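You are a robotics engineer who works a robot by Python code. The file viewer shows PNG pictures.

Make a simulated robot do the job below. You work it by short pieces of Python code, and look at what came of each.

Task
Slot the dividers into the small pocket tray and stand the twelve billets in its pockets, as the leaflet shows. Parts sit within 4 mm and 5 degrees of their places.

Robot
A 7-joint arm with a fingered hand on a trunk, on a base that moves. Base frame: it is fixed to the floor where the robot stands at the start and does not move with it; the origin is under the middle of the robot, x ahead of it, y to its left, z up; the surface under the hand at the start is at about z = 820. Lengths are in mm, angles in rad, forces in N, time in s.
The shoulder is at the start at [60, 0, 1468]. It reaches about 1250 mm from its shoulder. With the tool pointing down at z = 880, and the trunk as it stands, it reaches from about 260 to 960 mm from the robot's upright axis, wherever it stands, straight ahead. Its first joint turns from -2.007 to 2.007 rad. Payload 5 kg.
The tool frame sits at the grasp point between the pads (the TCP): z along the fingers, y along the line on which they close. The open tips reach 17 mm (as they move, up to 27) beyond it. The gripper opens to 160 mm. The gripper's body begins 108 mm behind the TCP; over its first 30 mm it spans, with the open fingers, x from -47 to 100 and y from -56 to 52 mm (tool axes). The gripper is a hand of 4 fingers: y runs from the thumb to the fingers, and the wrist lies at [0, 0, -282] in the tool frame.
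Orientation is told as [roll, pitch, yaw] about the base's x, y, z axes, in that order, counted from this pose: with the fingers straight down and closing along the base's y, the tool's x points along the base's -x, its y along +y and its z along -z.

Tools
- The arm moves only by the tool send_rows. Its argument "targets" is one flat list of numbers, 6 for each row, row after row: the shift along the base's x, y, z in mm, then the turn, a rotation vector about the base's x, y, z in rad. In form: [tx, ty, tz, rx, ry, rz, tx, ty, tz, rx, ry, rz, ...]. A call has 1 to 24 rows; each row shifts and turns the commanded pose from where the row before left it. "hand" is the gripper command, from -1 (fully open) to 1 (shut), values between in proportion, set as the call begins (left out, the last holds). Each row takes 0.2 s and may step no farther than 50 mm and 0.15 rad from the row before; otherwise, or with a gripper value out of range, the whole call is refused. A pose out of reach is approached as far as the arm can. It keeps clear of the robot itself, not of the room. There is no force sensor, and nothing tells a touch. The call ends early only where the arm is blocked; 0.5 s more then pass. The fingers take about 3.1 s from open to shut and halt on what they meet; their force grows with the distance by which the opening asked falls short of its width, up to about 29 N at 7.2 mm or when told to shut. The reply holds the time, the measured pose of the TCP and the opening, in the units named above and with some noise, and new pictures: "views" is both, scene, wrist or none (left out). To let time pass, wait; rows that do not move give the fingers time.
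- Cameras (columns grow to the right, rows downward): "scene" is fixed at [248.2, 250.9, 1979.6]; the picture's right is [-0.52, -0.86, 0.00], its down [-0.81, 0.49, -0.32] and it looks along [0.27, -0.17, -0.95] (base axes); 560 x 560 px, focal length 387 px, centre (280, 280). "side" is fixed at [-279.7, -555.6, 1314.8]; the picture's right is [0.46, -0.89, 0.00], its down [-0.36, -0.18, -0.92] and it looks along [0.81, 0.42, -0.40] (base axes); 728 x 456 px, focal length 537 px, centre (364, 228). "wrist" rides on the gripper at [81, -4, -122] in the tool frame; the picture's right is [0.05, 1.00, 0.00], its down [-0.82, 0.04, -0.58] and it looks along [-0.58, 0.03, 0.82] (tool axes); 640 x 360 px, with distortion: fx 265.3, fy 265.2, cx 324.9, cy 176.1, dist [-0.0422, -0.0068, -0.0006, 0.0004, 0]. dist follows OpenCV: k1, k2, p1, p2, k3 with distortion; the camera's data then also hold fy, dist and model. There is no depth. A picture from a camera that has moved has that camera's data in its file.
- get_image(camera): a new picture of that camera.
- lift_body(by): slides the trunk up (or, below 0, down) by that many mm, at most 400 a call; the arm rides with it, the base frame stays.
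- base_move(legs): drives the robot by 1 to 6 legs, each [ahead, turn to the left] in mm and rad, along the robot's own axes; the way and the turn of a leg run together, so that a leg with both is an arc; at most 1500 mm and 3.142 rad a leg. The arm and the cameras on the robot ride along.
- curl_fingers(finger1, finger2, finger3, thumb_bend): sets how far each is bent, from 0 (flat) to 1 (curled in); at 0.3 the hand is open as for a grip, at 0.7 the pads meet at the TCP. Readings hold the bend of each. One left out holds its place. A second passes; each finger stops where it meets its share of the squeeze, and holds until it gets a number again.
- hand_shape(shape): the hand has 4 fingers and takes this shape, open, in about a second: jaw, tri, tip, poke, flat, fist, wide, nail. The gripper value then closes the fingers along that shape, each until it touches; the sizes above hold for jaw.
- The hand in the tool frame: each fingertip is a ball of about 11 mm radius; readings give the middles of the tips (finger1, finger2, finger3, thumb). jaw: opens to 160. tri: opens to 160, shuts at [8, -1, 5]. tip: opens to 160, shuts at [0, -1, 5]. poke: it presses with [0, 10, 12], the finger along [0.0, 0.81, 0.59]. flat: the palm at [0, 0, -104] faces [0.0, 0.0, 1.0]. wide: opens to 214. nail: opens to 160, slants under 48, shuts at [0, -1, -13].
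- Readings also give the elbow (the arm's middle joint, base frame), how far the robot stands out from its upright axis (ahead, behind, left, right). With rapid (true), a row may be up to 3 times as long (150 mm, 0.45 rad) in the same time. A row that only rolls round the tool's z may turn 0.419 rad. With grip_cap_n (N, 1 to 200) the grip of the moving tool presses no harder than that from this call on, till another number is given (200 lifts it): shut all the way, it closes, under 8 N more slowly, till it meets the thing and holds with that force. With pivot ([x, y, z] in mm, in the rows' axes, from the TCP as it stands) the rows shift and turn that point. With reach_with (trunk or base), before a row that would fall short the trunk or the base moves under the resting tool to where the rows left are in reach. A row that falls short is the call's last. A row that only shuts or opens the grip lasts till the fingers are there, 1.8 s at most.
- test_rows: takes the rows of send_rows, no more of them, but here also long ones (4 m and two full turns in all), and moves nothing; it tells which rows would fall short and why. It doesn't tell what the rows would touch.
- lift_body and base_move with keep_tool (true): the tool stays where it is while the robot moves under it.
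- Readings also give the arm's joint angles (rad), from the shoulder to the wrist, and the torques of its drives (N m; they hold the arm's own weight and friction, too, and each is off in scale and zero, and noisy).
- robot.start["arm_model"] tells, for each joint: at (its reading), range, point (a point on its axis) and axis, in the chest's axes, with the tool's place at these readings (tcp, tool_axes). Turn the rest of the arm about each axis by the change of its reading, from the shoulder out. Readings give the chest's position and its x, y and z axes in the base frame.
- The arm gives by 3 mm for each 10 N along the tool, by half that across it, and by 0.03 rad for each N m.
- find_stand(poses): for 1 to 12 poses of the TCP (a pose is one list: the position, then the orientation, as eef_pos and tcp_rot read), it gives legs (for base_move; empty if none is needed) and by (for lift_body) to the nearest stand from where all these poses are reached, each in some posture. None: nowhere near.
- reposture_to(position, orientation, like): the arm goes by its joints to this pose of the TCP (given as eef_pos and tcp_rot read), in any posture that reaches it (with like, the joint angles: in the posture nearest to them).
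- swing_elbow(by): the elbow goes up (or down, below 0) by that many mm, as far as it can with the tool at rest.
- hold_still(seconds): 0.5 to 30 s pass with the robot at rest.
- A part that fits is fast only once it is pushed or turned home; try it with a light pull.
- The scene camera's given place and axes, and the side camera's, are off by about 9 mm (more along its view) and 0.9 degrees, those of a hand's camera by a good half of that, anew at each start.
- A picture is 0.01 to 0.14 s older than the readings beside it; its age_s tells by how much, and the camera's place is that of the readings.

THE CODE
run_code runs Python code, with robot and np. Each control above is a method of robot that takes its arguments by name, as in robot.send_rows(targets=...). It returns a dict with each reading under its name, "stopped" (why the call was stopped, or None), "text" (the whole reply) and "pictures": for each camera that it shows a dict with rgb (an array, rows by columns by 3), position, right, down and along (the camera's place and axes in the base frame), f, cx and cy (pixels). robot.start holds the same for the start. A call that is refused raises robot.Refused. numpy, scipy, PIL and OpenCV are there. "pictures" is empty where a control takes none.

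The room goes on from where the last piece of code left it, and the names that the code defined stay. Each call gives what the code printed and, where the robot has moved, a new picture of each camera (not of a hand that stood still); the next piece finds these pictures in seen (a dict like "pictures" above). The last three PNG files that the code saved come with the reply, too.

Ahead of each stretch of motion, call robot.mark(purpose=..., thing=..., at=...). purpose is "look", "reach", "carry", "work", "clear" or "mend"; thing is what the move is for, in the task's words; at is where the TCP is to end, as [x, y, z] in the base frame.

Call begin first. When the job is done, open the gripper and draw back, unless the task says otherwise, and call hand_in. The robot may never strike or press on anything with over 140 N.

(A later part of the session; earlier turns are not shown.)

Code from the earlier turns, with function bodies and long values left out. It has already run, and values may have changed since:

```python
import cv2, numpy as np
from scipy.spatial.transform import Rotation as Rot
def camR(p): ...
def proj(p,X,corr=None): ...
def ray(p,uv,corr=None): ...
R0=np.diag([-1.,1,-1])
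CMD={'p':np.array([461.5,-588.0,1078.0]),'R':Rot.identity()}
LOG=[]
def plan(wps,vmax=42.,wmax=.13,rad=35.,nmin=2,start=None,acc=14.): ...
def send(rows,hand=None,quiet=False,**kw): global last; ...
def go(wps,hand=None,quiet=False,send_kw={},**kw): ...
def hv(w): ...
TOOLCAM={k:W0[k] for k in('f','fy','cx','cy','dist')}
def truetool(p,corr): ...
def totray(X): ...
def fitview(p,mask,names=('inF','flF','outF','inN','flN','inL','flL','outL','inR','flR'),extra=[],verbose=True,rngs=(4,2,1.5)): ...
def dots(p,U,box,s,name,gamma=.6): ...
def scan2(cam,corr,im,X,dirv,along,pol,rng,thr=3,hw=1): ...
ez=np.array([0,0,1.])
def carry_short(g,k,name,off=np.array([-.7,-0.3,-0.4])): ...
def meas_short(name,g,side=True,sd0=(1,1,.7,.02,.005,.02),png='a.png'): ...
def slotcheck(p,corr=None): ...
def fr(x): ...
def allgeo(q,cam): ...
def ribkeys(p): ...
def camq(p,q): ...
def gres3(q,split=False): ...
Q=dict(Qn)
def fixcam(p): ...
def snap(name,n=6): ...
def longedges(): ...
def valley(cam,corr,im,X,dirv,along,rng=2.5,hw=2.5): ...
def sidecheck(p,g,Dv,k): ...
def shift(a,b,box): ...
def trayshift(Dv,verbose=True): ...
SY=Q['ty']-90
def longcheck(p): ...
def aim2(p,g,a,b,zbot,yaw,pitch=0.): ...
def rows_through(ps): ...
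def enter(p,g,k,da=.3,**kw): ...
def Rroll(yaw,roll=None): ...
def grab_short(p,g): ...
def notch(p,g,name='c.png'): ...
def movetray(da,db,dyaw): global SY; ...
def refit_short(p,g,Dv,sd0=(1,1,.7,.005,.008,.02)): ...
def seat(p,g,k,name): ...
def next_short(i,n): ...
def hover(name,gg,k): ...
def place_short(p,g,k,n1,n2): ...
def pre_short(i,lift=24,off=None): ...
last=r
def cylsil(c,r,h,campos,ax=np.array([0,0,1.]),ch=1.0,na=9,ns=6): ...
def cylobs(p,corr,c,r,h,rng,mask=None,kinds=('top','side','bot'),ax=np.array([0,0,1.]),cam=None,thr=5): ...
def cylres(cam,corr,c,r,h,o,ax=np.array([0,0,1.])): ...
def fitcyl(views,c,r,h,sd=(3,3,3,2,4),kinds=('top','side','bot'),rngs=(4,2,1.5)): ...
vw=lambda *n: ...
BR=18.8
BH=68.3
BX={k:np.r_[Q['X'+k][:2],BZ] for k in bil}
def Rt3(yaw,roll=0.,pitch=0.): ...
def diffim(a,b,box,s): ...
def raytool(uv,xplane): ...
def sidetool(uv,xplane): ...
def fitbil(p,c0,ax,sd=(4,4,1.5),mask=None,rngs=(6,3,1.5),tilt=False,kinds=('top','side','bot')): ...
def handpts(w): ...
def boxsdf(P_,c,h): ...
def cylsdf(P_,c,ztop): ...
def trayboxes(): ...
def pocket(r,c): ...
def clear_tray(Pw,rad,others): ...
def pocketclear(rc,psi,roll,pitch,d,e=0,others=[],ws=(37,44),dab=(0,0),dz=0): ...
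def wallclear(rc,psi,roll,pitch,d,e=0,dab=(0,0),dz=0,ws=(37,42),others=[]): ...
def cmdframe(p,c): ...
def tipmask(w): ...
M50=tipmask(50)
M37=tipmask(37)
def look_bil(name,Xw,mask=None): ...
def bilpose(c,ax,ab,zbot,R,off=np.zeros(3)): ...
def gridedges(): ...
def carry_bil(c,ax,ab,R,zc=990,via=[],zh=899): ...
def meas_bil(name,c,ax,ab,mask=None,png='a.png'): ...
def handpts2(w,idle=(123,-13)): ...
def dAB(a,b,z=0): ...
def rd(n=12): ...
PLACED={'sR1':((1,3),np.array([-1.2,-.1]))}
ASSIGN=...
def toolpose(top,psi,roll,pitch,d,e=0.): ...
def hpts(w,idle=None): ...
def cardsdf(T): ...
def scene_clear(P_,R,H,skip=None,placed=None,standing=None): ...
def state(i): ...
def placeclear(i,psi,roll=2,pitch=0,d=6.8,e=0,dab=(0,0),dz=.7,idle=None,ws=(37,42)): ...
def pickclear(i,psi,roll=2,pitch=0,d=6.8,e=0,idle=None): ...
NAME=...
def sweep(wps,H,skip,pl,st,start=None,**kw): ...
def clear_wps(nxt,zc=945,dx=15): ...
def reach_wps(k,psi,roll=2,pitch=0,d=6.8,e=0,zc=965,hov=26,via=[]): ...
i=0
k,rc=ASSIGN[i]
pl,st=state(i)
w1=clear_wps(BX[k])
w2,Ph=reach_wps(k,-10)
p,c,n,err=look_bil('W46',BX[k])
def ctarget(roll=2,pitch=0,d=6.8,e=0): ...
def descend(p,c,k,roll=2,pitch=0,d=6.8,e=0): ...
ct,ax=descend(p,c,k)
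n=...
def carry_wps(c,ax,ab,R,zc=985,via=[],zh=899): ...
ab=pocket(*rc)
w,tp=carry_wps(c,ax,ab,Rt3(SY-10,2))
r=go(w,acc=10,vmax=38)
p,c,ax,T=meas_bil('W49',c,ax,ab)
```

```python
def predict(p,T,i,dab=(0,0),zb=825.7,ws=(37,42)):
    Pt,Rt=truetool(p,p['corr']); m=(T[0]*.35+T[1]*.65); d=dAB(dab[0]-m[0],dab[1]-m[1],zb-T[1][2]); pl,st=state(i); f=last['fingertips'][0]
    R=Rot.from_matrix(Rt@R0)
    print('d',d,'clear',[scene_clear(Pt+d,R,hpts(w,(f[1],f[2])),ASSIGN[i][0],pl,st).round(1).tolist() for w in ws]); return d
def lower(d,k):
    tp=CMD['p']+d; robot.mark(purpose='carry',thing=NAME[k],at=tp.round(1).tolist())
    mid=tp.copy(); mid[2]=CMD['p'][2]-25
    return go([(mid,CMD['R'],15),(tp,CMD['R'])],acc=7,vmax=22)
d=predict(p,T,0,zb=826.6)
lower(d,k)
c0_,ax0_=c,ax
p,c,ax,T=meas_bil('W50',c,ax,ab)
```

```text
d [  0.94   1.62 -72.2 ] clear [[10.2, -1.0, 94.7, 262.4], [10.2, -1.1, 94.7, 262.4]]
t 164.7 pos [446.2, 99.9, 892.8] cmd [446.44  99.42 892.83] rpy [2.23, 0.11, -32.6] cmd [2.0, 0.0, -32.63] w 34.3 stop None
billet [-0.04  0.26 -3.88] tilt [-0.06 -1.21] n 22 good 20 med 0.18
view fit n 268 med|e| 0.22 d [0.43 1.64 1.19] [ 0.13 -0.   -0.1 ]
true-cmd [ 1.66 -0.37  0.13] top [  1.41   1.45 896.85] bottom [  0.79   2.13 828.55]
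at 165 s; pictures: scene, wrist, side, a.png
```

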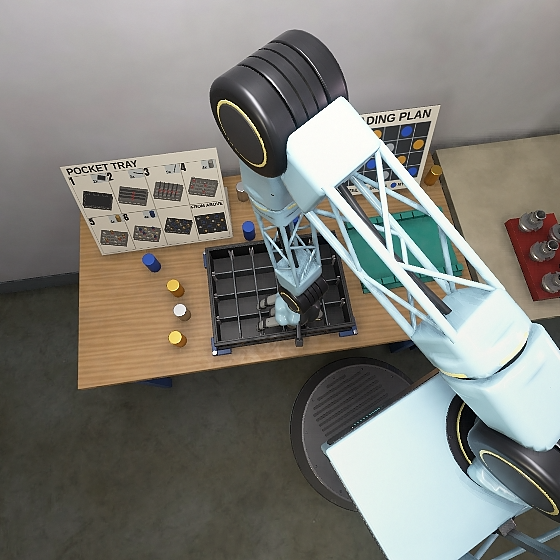

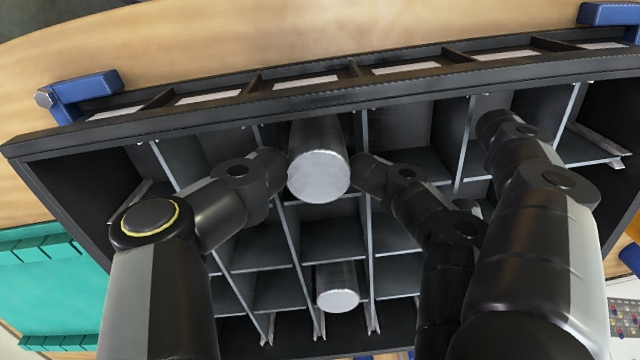

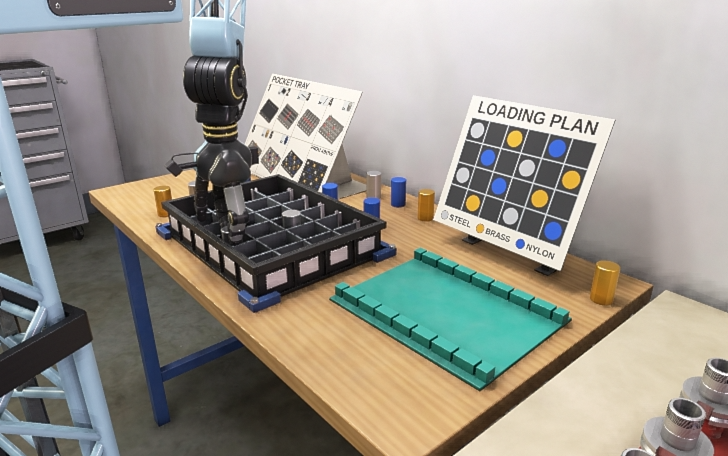

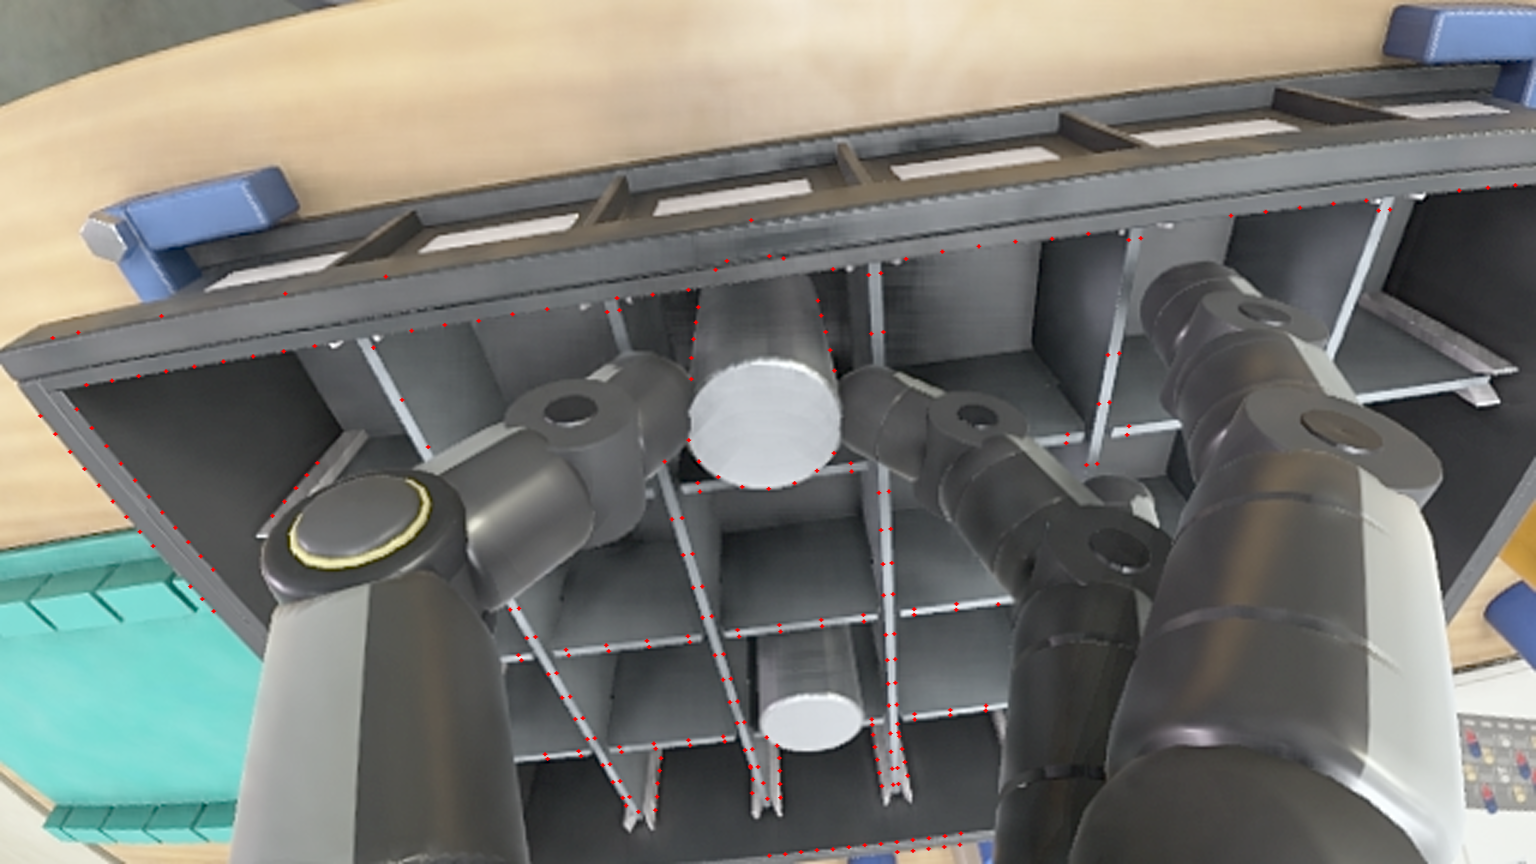

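```python
def meas2(name,c,ax,ab,free=False,png='a.png',mask=None):
    """in the pocket: tilt kept, top rim and upper sides only"""
    p=snap(name,6); m=(M37 if mask is None else mask).copy(); Pt,Rt=truetool(p,Q['cW'])
    if free: ax=Rt.T@ez
    c,ax,n=fitbil(p,c,ax,mask=m,sd=(2,2,1.) if free else (1,1,.3),rngs=(3,2,1.5),kinds=('top','side'))
    u=proj(TOOLCAM,[z[0]+z[1]*3 for z in cylsil(c,BR,BH,ray(TOOLCAM,[[0,0]],Q['cW'])[0],ax)],Q['cW']); cv2.fillConvexPoly(m,cv2.convexHull(np.round(u).astype(np.int32)),1)
    cv2.fillPoly(m,[np.array([(440,360),(455,260),(480,160),(480,100),(605,100),(640,200),(640,360)])],1)
    fitview(p,m,names=('inF','inL','inN','inR','outF','outL','outN','outR'),extra=gridedges(),rngs=(3,2,1.5))
    Pt,Rt=truetool(p,p['corr']); T=totray([Pt+Rt@c,Pt+Rt@(c-ax*BH)])-np.r_[ab,0]
    if free:
        o=p['position']+camR(p)@p['corr'][:3]; X=Pt+Rt@c; X=o+(X-o)*(Q['zf']+BH-o[2])/(X[2]-o[2]); print('on floor',totray(X)[0]-np.r_[ab,0])
    print('true-cmd',Pt-p['cmd']['p'],'top',T[0],'bottom',T[1]); dots(p,np.r_[p['U'],p['UB']],(0,0,640,360),2.4,png)
    return p,c,ax,T
def release(k,d,w=42):
    if d is not None: send([np.r_[d,0,0,0]],quiet=True)
    robot.mark(purpose='clear',thing=NAME[k],at=CMD['p'].round(1).tolist())
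    r=send([[0]*6],hand=hv(w)); print(r['fingertips'],r['bend'])
release(k,dAB(-.9,-1.7,-2.0))
p,c,ax,T=meas2('W51',c0_+[0,0,1.5],ax0_,ab,free=True)
```

```text
t 166.5 pos [444.9, 99.8, 892.0] cmd [444.52  99.25 890.83] rpy [2.06, 0.06, -32.54] cmd [2.0, 0.0, -32.63] w 42.4 stop None
[[30.0, 95.1, 4.3], [-0.6, 30.1, 6.1], [-31.0, 97.4, 3.7], [-0.2, -32.3, 3.0]] [0.26, 0.61, 0.25, 0.59]
billet [-0.97 -0.63 -1.16] tilt [ 0. -0.] n 18 good 18 med 0.15
view fit n 268 med|e| 0.28 d [1.87 1.62 1.26] [ 0.09 -0.18 -0.06]
on floor [  0.57  -0.13 893.33]
true-cmd [1.38 0.82 1.46] top [  0.58  -0.2  893.43] bottom [  0.38  -0.34 825.13]
at 167 s; pictures: scene, wrist, side, a.png
```

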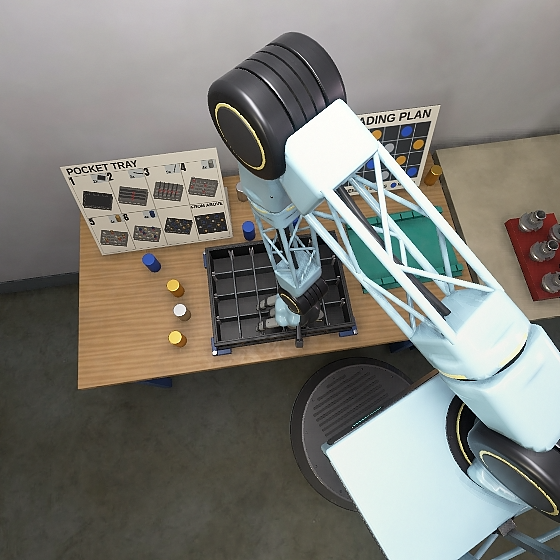

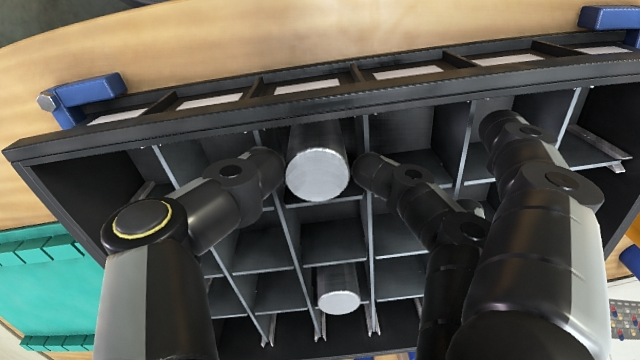

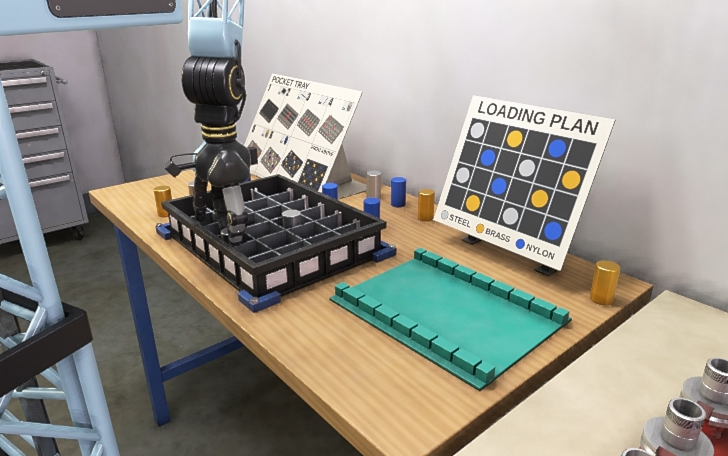

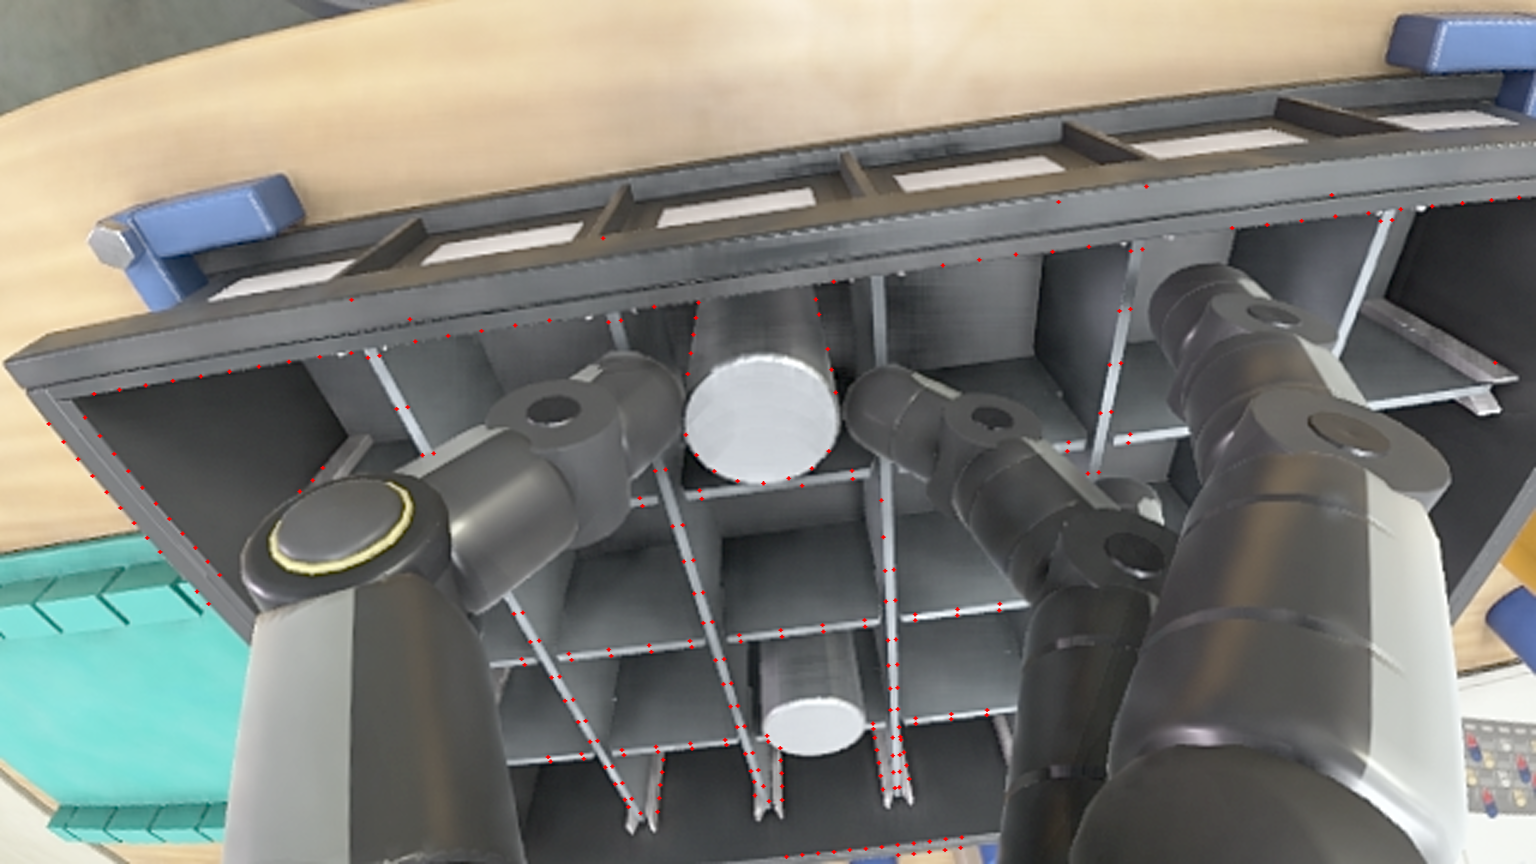

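```python
PLACED['sR2']=((3,3),np.array([.5,-.1]))
print({k:v for k,v in Q.items() if np.isscalar(v)})
import itertools,time
HC={}
_hp=hpts
def hpts(w,idle=None):
    key=(w,idle)
    if key not in HC: HC[key]=_hp(w,idle)
    return HC[key]
t0=time.time()
for i,fams,dab in((2,((48,-1,1),(-132,1,-1)),(-1,-1)),(8,((48,1,-1),(-132,-1,1)),(1,1))):
  for psi0,sp,se in fams:
    res=[]
    for dpsi,pitch,roll,e in itertools.product((-6,-3,0,3,6),(0,10,20,30),(0,3),(3,5,7)):
        a=placeclear(i,psi0+dpsi,roll,sp*pitch,6.0,se*e,dab,1.0,ws=(37,41))
        res.append((min(a[0],a[1]+1.5,a[2],a[3]),psi0+dpsi,roll,sp*pitch,se*e,a.round(1).tolist()))
    res.sort(reverse=True); print(ASSIGN[i],psi0)
    for e in(3,5,7):
        for r_ in [x for x in res if abs(x[4])==e][:3]: print('  ',np.round(r_[0],1),r_[1:],placeclear(i,r_[1],r_[2],r_[3],6.0,r_[4],dab,1.0,idle=(96,3.6),ws=(37,)).round(1))
print(time.time()-t0)
```

```text
{'tx': np.float64(553.5486167597907), 'tyy': np.float64(87.54787392987214), 'ty': np.float64(67.37262108814376), 'L': np.float64(187.6038204172846), 'Wd': np.float64(137.51514523795356), 'zf': np.float64(825.03478166055), 'zr': np.float64(895.6644712315939), 'rw': np.float64(11.475706302978741), 'pa': np.float64(62.534606805761534), 'pb': np.float64(68.75757261897678), 'zrib': np.float64(878.6009678325273), 'mouth': np.float64(5.631386163669044), 'ribd': np.float64(7.687711500345755), 'zl': np.float64(876.6055812853558), 'zs': np.float64(877.1329378098562), 'hl': np.float64(185.0324868522508), 'hs': np.float64(135.55731973028952), 'ms': np.float64(4.196314656823234), 'ribm': np.float64(6.309657411302827), 'zt': np.float64(874.6991043092753), 'df': np.float64(-0.9970491422898262), 'dk': np.float64(-0.000563102240846283)}
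('sB', (0, 0)) 48
   -0.1 (45, 3, -20, 3, [0.2, -1.6, 28.8, 88.3]) [-12.9   0.   27.4  90.5]
   -0.5 (42, 3, -30, 3, [-0.5, -1.7, 25.2, 89.1]) [-12.4   0.7  25.2  91.2]
   -0.8 (45, 3, -10, 3, [-0.8, -1.5, 31.3, 88.9]) [-11.4  -0.9  31.1  91.1]
   0.1 (48, 0, -10, 5, [0.1, -1.3, 26.7, 89.7]) [-16.7  -2.8  25.   92. ]
   -0.2 (45, 3, -20, 5, [1.5, -1.7, 27.2, 89.5]) [-12.9  -0.6  25.5  91.8]
   -0.4 (45, 0, -20, 5, [-0.4, -0.2, 26.1, 90.5]) [-16.5   0.2  25.8  92.6]
   0.3 (48, 0, 0, 7, [0.3, -0.9, 28.7, 91.5]) [-15.1   0.7  24.2  93.7]
   0.3 (45, 3, 0, 7, [0.3, -0.8, 27.7, 91.8]) [-11.9  -0.6  27.7  93.6]
   0.3 (45, 3, -10, 7, [1.6, -1.2, 32.1, 91.3]) [-14.2  -1.2  27.2  93.6]
('sB', (0, 0)) -132
   -0.1 (-129, 3, 30, -3, [0.8, -1.6, 7.6, 47.1]) [-10.9  -0.2   7.6  45.3]
   -0.3 (-129, 3, 20, -3, [0.0, -1.8, 9.2, 40.7]) [-10.6  -0.2   9.2  40.7]
   -0.4 (-132, 0, 20, -3, [-0.1, -1.9, 10.4, 41.3]) [-13.5   0.6  10.4  40.4]
   0.1 (-132, 0, 10, -5, [0.1, -1.3, 12.9, 37.4]) [-11.8   0.5  12.9  37.4]
   0.0 (-126, 3, 30, -5, [0.4, -1.5, 3.0, 43.7]) [-9.9  0.8  3.  43.7]
   -0.2 (-132, 0, 20, -5, [1.2, -1.7, 12.1, 43.1]) [-14.9   0.6  12.1  41.7]
   0.7 (-129, 0, 20, -7, [0.7, -0.2, 7.4, 39.4]) [-11.5   0.2   7.4  39.4]
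   0.6 (-132, 0, 20, -7, [0.6, -0.2, 13.9, 44.8]) [-16.2   0.2  13.9  43.1]
   0.2 (-132, 0, 0, -7, [0.2, -1.0, 9.2, 34.0]) [-11.8   1.2   9.2  34. ]
('nB1', (3, 5)) 48
   -0.1 (51, 3, 30, -3, [0.8, -1.6, 24.2, 298.4]) [-10.9  -0.2  20.3 300.3]
   -0.3 (51, 3, 20, -3, [0.0, -1.8, 33.7, 304.1]) [-10.6  -0.2  27.1 306.1]
   -0.4 (48, 0, 20, -3, [-0.1, -1.9, 28.1, 307.6]) [-13.5   0.6  22.6 309.5]
   0.4 (54, 3, 30, -5, [0.4, -1.1, 27.3, 297.1]) [ -9.9   1.6  22.3 299.2]
   0.1 (48, 0, 10, -5, [0.1, -1.3, 33.7, 313.2]) [-11.8   0.6  25.2 315. ]
   -0.1 (51, 3, 20, -5, [1.1, -1.6, 32.2, 303.1]) [-11.9   0.7  25.2 305. ]
   0.7 (51, 0, 20, -7, [0.7, -0.2, 29.8, 304.7]) [-11.5   0.2  23.2 306.7]
   0.6 (48, 0, 20, -7, [0.6, -0.2, 25.0, 305.3]) [-16.2   0.3  19.2 307.2]
   0.5 (54, 3, 20, -7, [0.7, -1.0, 35.4, 301.4]) [ -8.5  -1.   27.8 303.5]
('nB1', (3, 5)) -132
   -0.1 (-135, 3, -20, 3, [0.2, -1.6, 28.8, 253.5]) [-12.9   0.   27.4 253.5]
   -0.5 (-138, 3, -30, 3, [-0.5, -1.7, 25.2, 254.8]) [-12.4   0.7  25.2 254.8]
   -0.8 (-135, 3, -10, 3, [-0.8, -1.5, 35.5, 256.3]) [-11.4  -0.9  31.1 256.3]
   0.1 (-132, 0, -10, 5, [0.1, -1.3, 26.7, 251.1]) [-16.7  -2.8  25.  251.1]
   -0.2 (-135, 3, -20, 5, [1.5, -1.7, 27.2, 252.1]) [-12.9  -0.6  25.5 252.1]
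   -0.4 (-135, 0, -20, 5, [-0.4, -0.2, 26.1, 252.2]) [-16.5   0.2  25.8 252.2]
   0.3 (-132, 0, 0, 7, [0.3, -0.9, 29.6, 252.3]) [-15.1   0.7  24.2 252.3]
   0.3 (-135, 3, 0, 7, [0.3, -0.8, 37.8, 257.0]) [-11.9  -0.6  29.1 257. ]
   0.3 (-135, 3, -10, 7, [1.6, -1.2, 32.1, 253.5]) [-14.2  -1.2  27.2 253.5]
1.1638829708099365
at 167 s; pictures: none, as the robot has not moved
```

```python
def to_next(i,prev,psi,roll=2,pitch=0,d=6.8,e=0,via=[],zc=965,dry=False,name=None):
    k,rc=ASSIGN[i]; pl,st=state(i)
    w1=clear_wps(BX[k]); w2,Ph=reach_wps(k,psi,roll,pitch,d,e,via=via,zc=zc)
    a=pickclear(i,psi,roll,pitch,d,e); b=pickclear(i,psi,roll,pitch,d,e,idle=(96,3.6)); s=sweep(w2,hpts(50),None,pl,st,start=dict(p=w1[-1][0],R=w1[-1][1]))
    t=robot.test_rows(targets=[float(v) for v in rows_through([w[:2] for w in w1+w2]).ravel()])['text']; print('pick',a.round(1),b.round(1),'sweep',s,t[:300])
    if dry or min(s[0])<6 or min(a)<5 or 'every row is in reach' not in t: print('NOT MOVED'); return None
    robot.mark(purpose='clear',thing=NAME[prev],at=w1[-1][0].round(1).tolist())
    r=go(w1,acc=10,vmax=30,quiet=True)
    if r['stopped']: return None
    robot.mark(purpose='reach',thing=NAME[k],at=Ph.round(1).tolist())
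    r=go(w2,hand=hv(50)); print(r['fingertips'],r['bend'])
    p,c,n,err=look_bil('H'+k,BX[k]); print(n,err); return p,c
i=1;k,rc=ASSIGN[i]; ab=pocket(*rc)
p,c=to_next(i,'sR2',30)
```

```text
pick [ 32.3  48.5  28.  209. ] [ 32.3  48.5  18.6 209. ] sweep (array([ 39.38,  50.59,  14.37, 219.61]), 11) every row is in reach
fingertips at the last pose, as now bent (base frame): [[595.0, 456.0, 912.0], [633.0, 395.0, 908.0], [655.0, 465.0, 912.0], [641.0, 333.0, 909.0]]
t 170.7 pos [635.9, 365.0, 911.9] cmd [637.3  364.73 913.38] rpy [2.29, 0.11, 7.22] cmd [2.0, 0.0, 7.37] w 50.6 stop None
[[30.6, 124.9, -14.7], [0.2, 35.3, 6.5], [-30.9, 122.8, -12.9], [-0.1, -36.9, 4.3]] [0.01, 0.58, 0.02, 0.57]
model [ 0.46 -0.34 23.47]
billet [ 0.54 -0.43 22.83] tilt [-0.  0.] n 24 good 23 med 0.2
23 0.6464792611231451
at 171 s; pictures: scene, wrist, side, a.png
```

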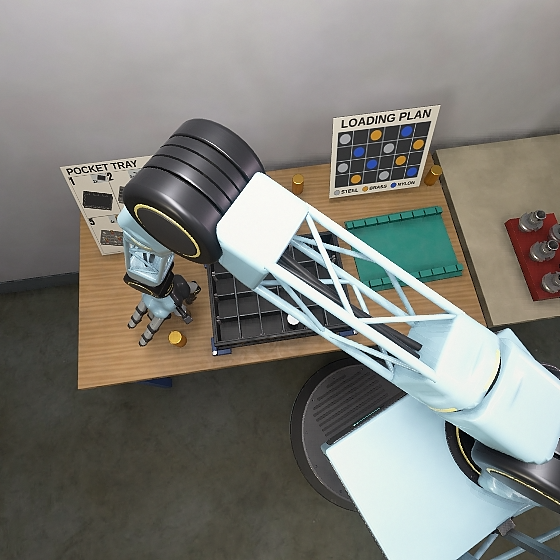

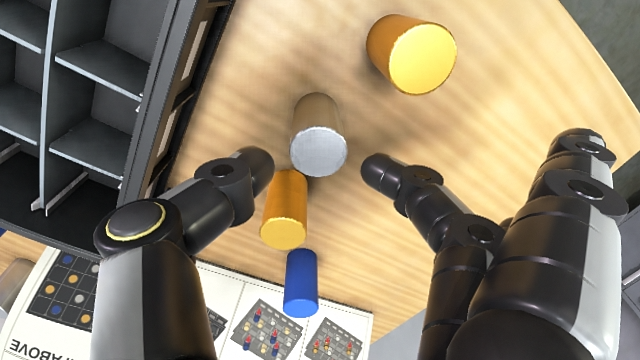

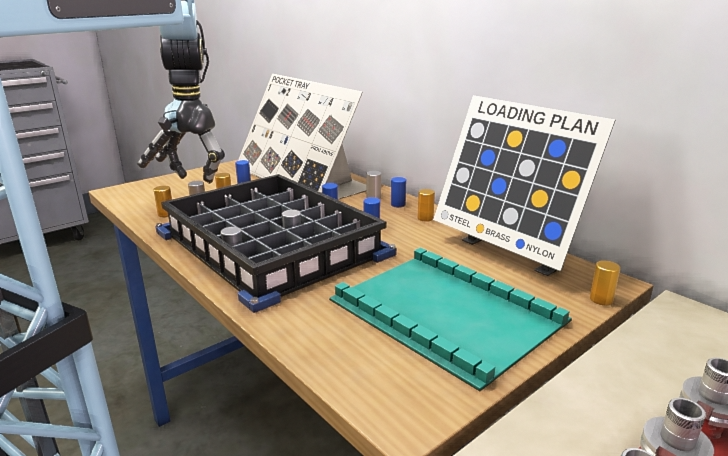

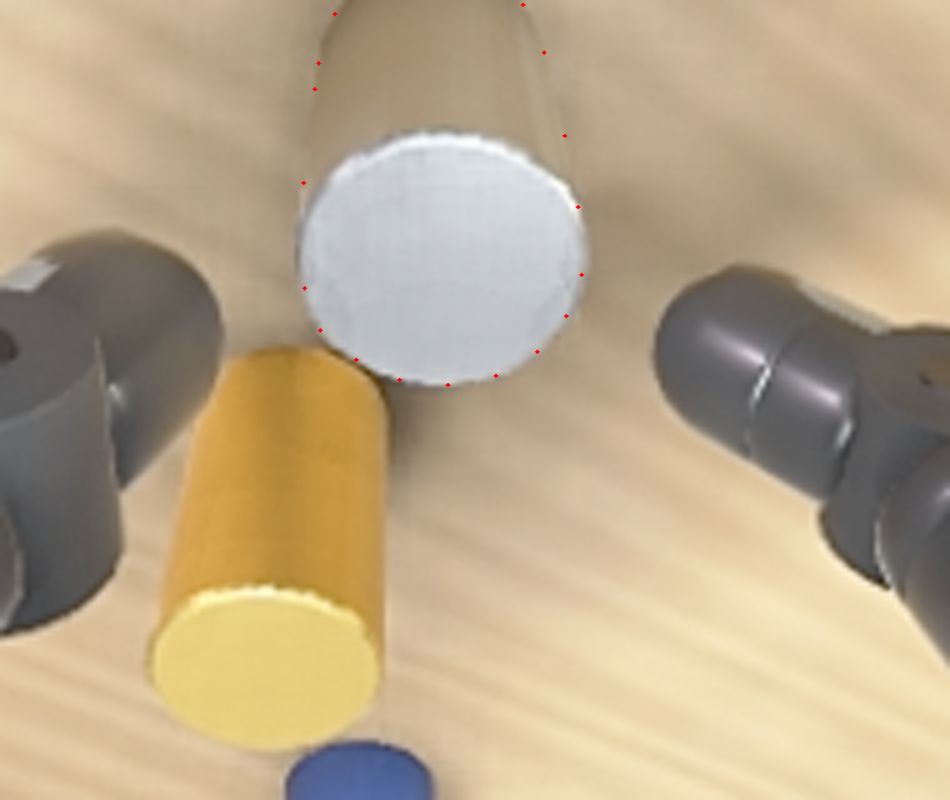

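```python
ct,ax=descend(p,c,k,d=6.0); print(ct)
p=snap('W52',4); c,ax_,n=fitbil(p,ct,ax,mask=M50,sd=(2,2,.8),rngs=(3,2,1.5))
if np.linalg.norm((c-ct)[:2])<2.5:
    last=robot.curl_fingers(finger1=0.02,finger2=0.7,finger3=0.02,thumb_bend=0.7); LOG.append((dict(CMD),last)); print(last['text'])
    p=snap('W53',4); c,ax_,n=fitbil(p,c,ax,mask=M37,sd=(2,2,.8),rngs=(3,2,1.5)); dots(p,p['UB'],(230,100,420,260),5,'a.png')
```

```text
t 172.1 pos [636.2, 363.9, 889.5] cmd [636.82 364.26 889.52] rpy [2.46, 0.0, 7.05] cmd [2.0, 0.0, 7.37] w 50.6 stop None
[-0.    0.81 -1.  ]
billet [ 0.71  1.46 -0.3 ] tilt [ 0. -0.] n 26 good 25 med 0.22
time_s: 173.4
eef_pos: [636.4, 362.8, 891.3]
tcp_rot: [0.043, 0.0, 0.123]
grip_width: 121.2
shape: fingers
bend: [0.02, 0.51, 0.02, 0.7]
fingertips: [[30.1, 123.6, -13.9], [0.0, 45.7, 13.4], [-30.1, 123.5, -13.8], [0.1, -9.5, 3.6]]
joint angles: [-0.469, 1.234, 0.103, 1.578, -0.188, 0.319, -1.014]
joint torques: [-3.6, -37.01, -0.54, -8.72, 0.4, 0.19, 0.35]
elbow: [491.5, 222.6, 1590.8]
trunk travel left (down, up): [-823.0, 167.0]
robot x, y, heading: [-2.9, 1.0, 0.004]
stands out: [705.0, 310.0, 506.0, 350.0]
chest position: [-1.1, 1.1, 1468.0]
chest axes: [[1.0, -0.0001, 0.0], [0.0001, 1.0, -0.0001], [0.0, 0.0001, 1.0]]
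billet [1.09 1.98 0.58] tilt [-0. -0.] n 11 good 5 med 0.76
at 173 s; pictures: scene, wrist, side, a.png
```

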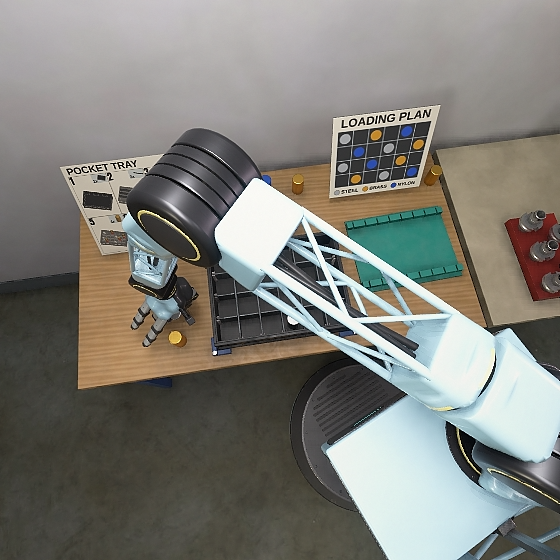

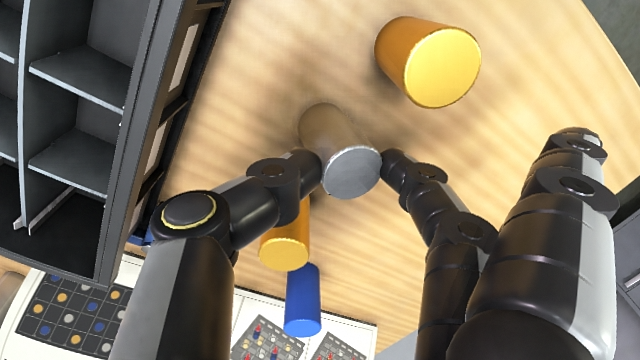

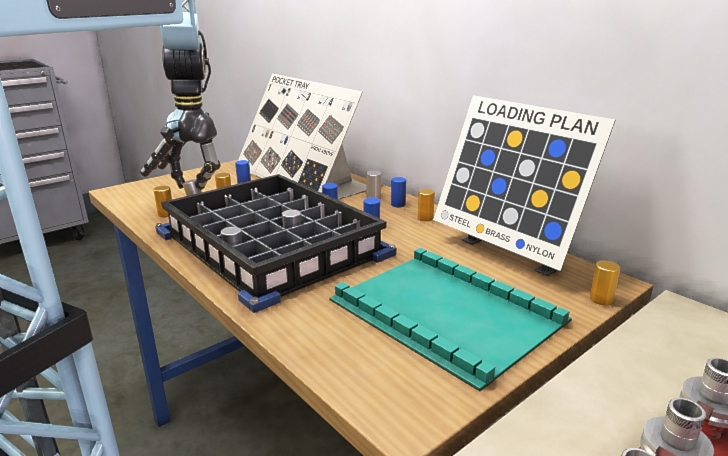

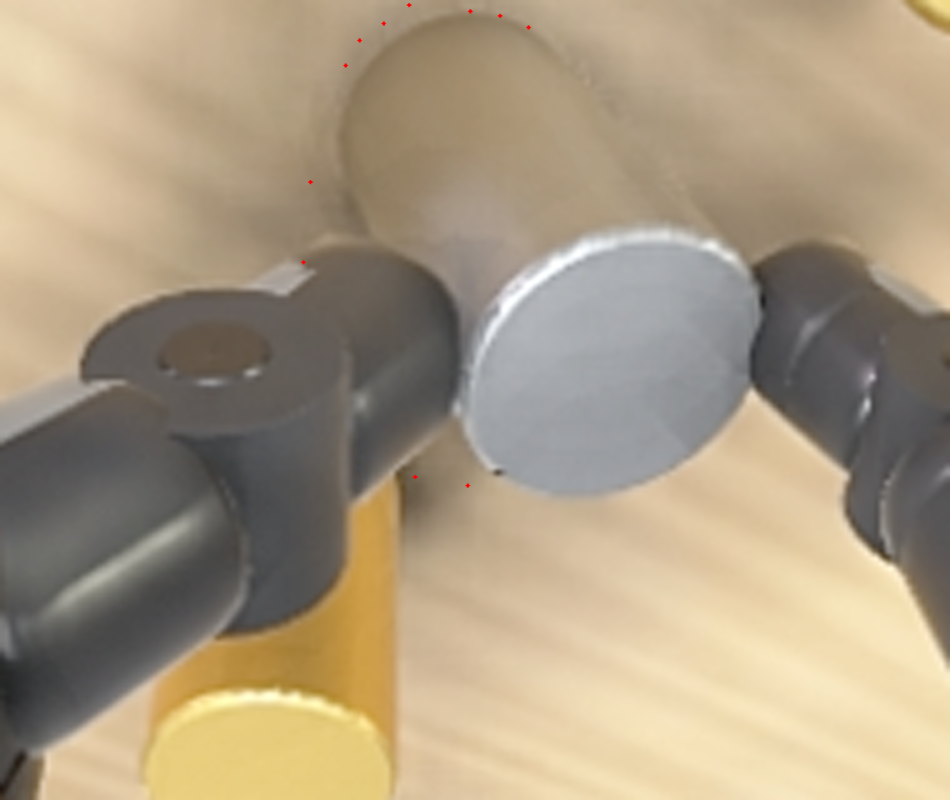

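```python
robot.mark(purpose='mend',thing=NAME[k],at=CMD['p'].round(1).tolist())
last=robot.curl_fingers(finger2=0.56,thumb_bend=0.57); LOG.append((dict(CMD),last)); print(last['bend'],last['fingertips'],last['time_s'])
p=snap('W54',4); c,ax_,n=fitbil(p,ct,ax,mask=M50,sd=(3,3,.8),rngs=(6,3,1.5)); dots(p,p['UB'],(230,100,420,260),5,'a.png')
```

```text
[0.04, 0.48, 0.02, 0.53] [[29.7, 121.1, -10.7], [-0.7, 54.1, 10.2], [-30.1, 123.5, -13.8], [-0.2, -45.4, 4.0]] 174.6
billet [ 0.91  2.36 -0.54] tilt [ 0. -0.] n 24 good 24 med 0.19
at 175 s; pictures: scene, wrist, side, a.png
```

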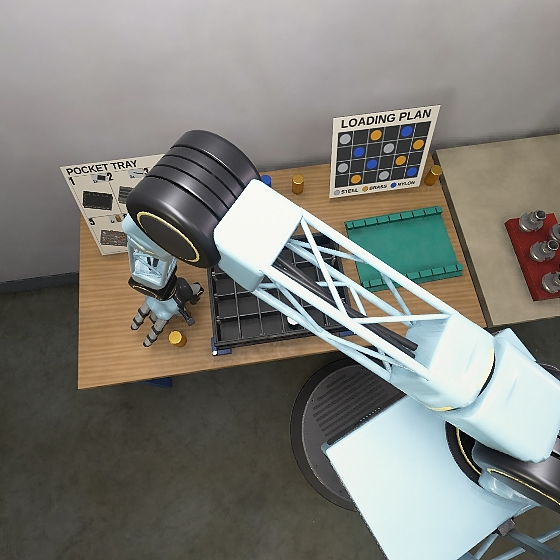

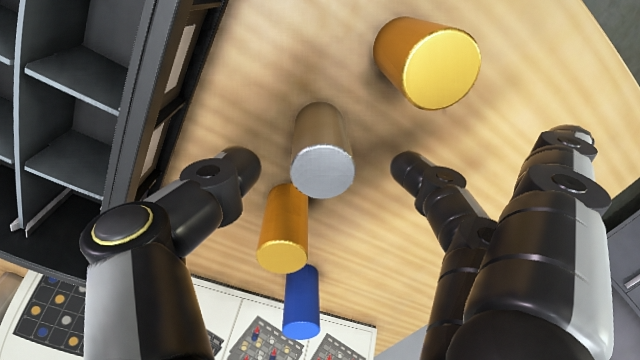

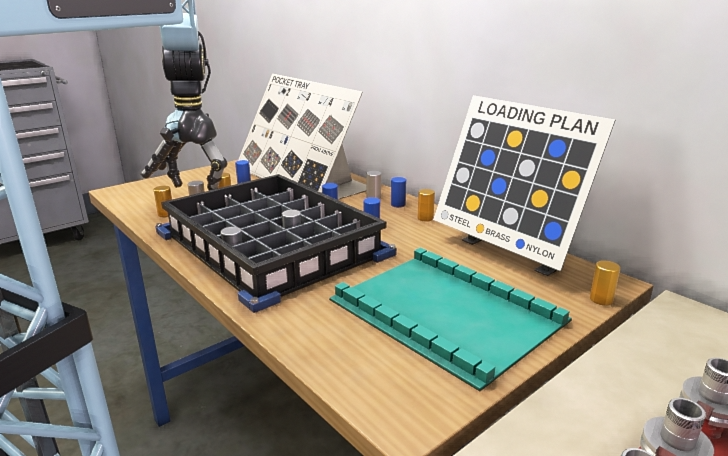

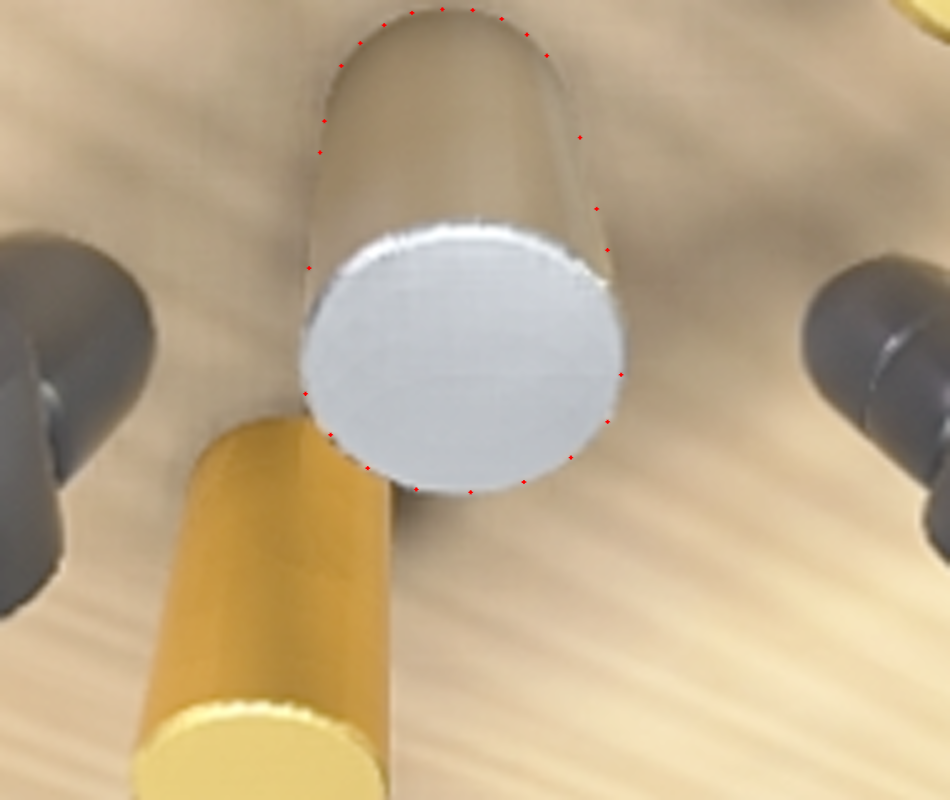

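```python
M=CMD['R'].as_matrix()@R0; d=M@(c-ct)
r=send([np.r_[d,0,0,0]],hand=hv(48)); print(r['shape'],r['bend'],r['fingertips'])
p=snap('W55',4); c,ax_,n=fitbil(p,ct,ax,mask=M50,sd=(3,3,.8),rngs=(4,3,1.5)); dots(p,p['UB'],(230,100,420,260),5,'a.png')
if r['shape']=='tip' and np.linalg.norm((c-ct)[:2])<2.5 and abs(r['fingertips'][1][1]-34)<3:
    robot.mark(purpose='reach',thing=NAME[k],at=CMD['p'].round(1).tolist())
    r=send([[0]*6],hand=1); print(r['shape'],r['bend'],r['fingertips'])
    p=snap('W56',4); c,ax_,n=fitbil(p,c,ax,mask=M37,sd=(2,2,.8),rngs=(3,2,1.5)); dots(p,p['UB'],(230,100,420,260),5,'a.png')
```

```text
t 175.3 pos [635.2, 366.6, 888.9] cmd [635.72 365.69 889.12] rpy [2.46, 0.0, 7.05] cmd [2.0, 0.0, 7.37] w 68.1 stop None
tip [0.01, 0.49, 0.01, 0.57] [[30.0, 125.1, -14.9], [0.3, 52.6, 6.6], [-30.8, 125.7, -15.1], [0.0, -37.6, 4.4]]
billet [-0.12  1.11 -0.65] tilt [0. 0.] n 24 good 22 med 0.21
at 176 s; pictures: scene, wrist, side, a.png
```

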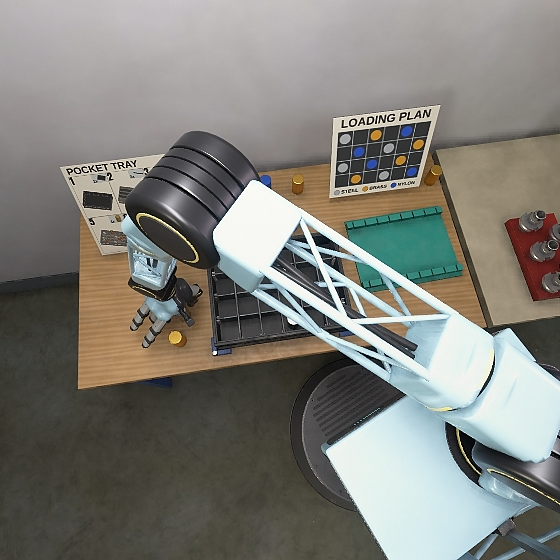

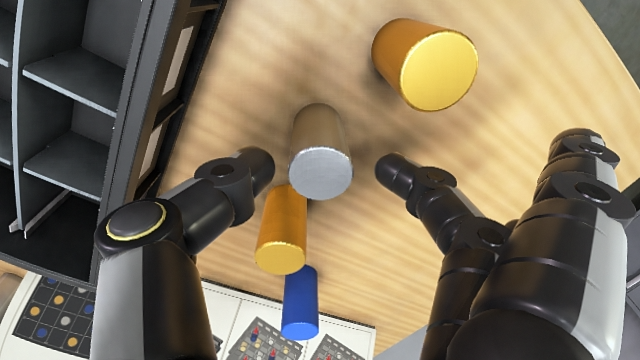

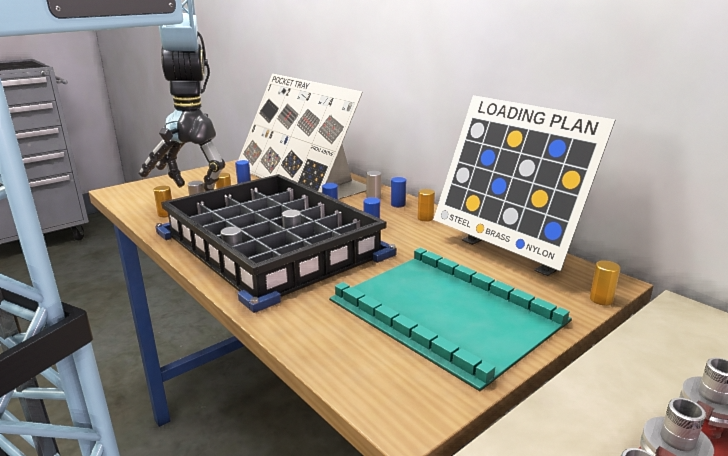

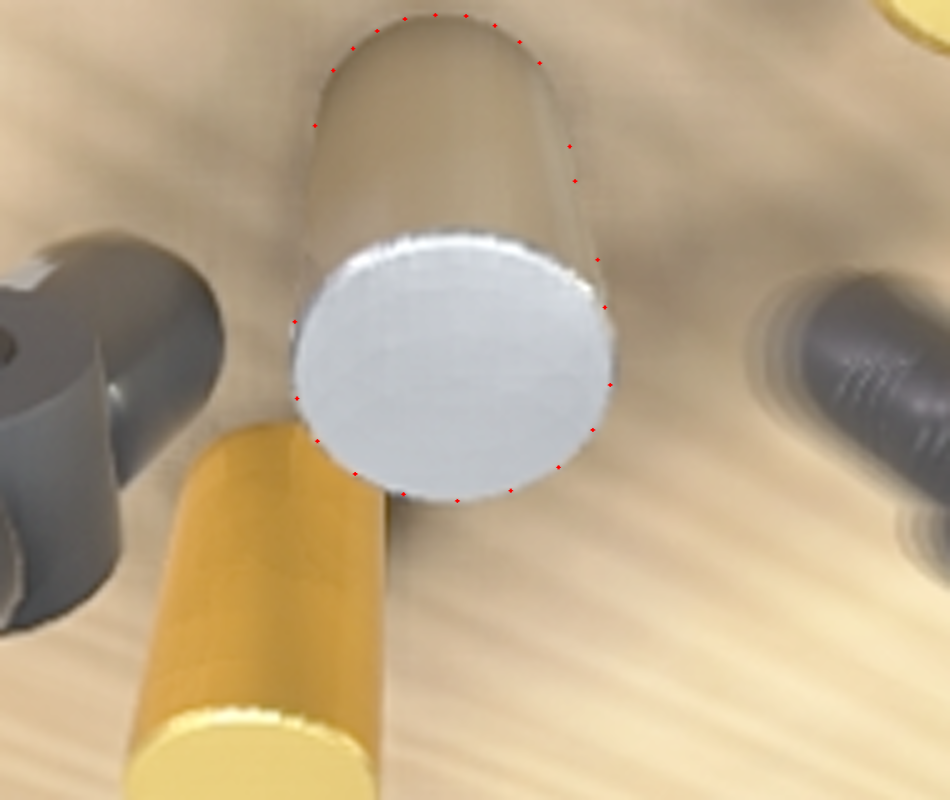

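```python
last=robot.hold_still(seconds=0.5); r=last; print(r['time_s'],r['shape'],r['grip_width'],r['bend'],r['fingertips'])
if abs(r['fingertips'][1][1]-34)<3 and abs(r['fingertips'][3][1]+36.5)<3:
    robot.mark(purpose='reach',thing=NAME[k],at=CMD['p'].round(1).tolist())
    r=send([[0]*6],hand=1); print(r['shape'],r['bend'],r['fingertips'])
    p=snap('W56',4); c,ax_,n=fitbil(p,c,ax,mask=M37,sd=(2,2,.8),rngs=(3,2,1.5)); dots(p,p['UB'],(230,100,420,260),5,'a.png')
```

```text
176.2 tip 49.1 [0.01, 0.57, 0.01, 0.58] [[30.0, 125.1, -14.9], [0.0, 35.8, 6.6], [-30.8, 125.7, -15.1], [0.5, -36.0, 3.9]]
t 177.7 pos [634.1, 365.6, 887.7] cmd [635.72 365.69 889.12] rpy [2.46, 0.0, 7.05] cmd [2.0, 0.0, 7.37] w 32.7 stop None
tip [0.11, 0.62, 0.11, 0.62] [[30.6, 113.7, -5.8], [0.7, 27.1, 5.6], [-30.5, 113.9, -6.0], [-1.0, -27.5, 3.3]]
billet [-0.02  0.97 -1.3 ] tilt [ 0. -0.] n 21 good 21 med 0.15
at 178 s; pictures: scene, wrist, side, a.png
```

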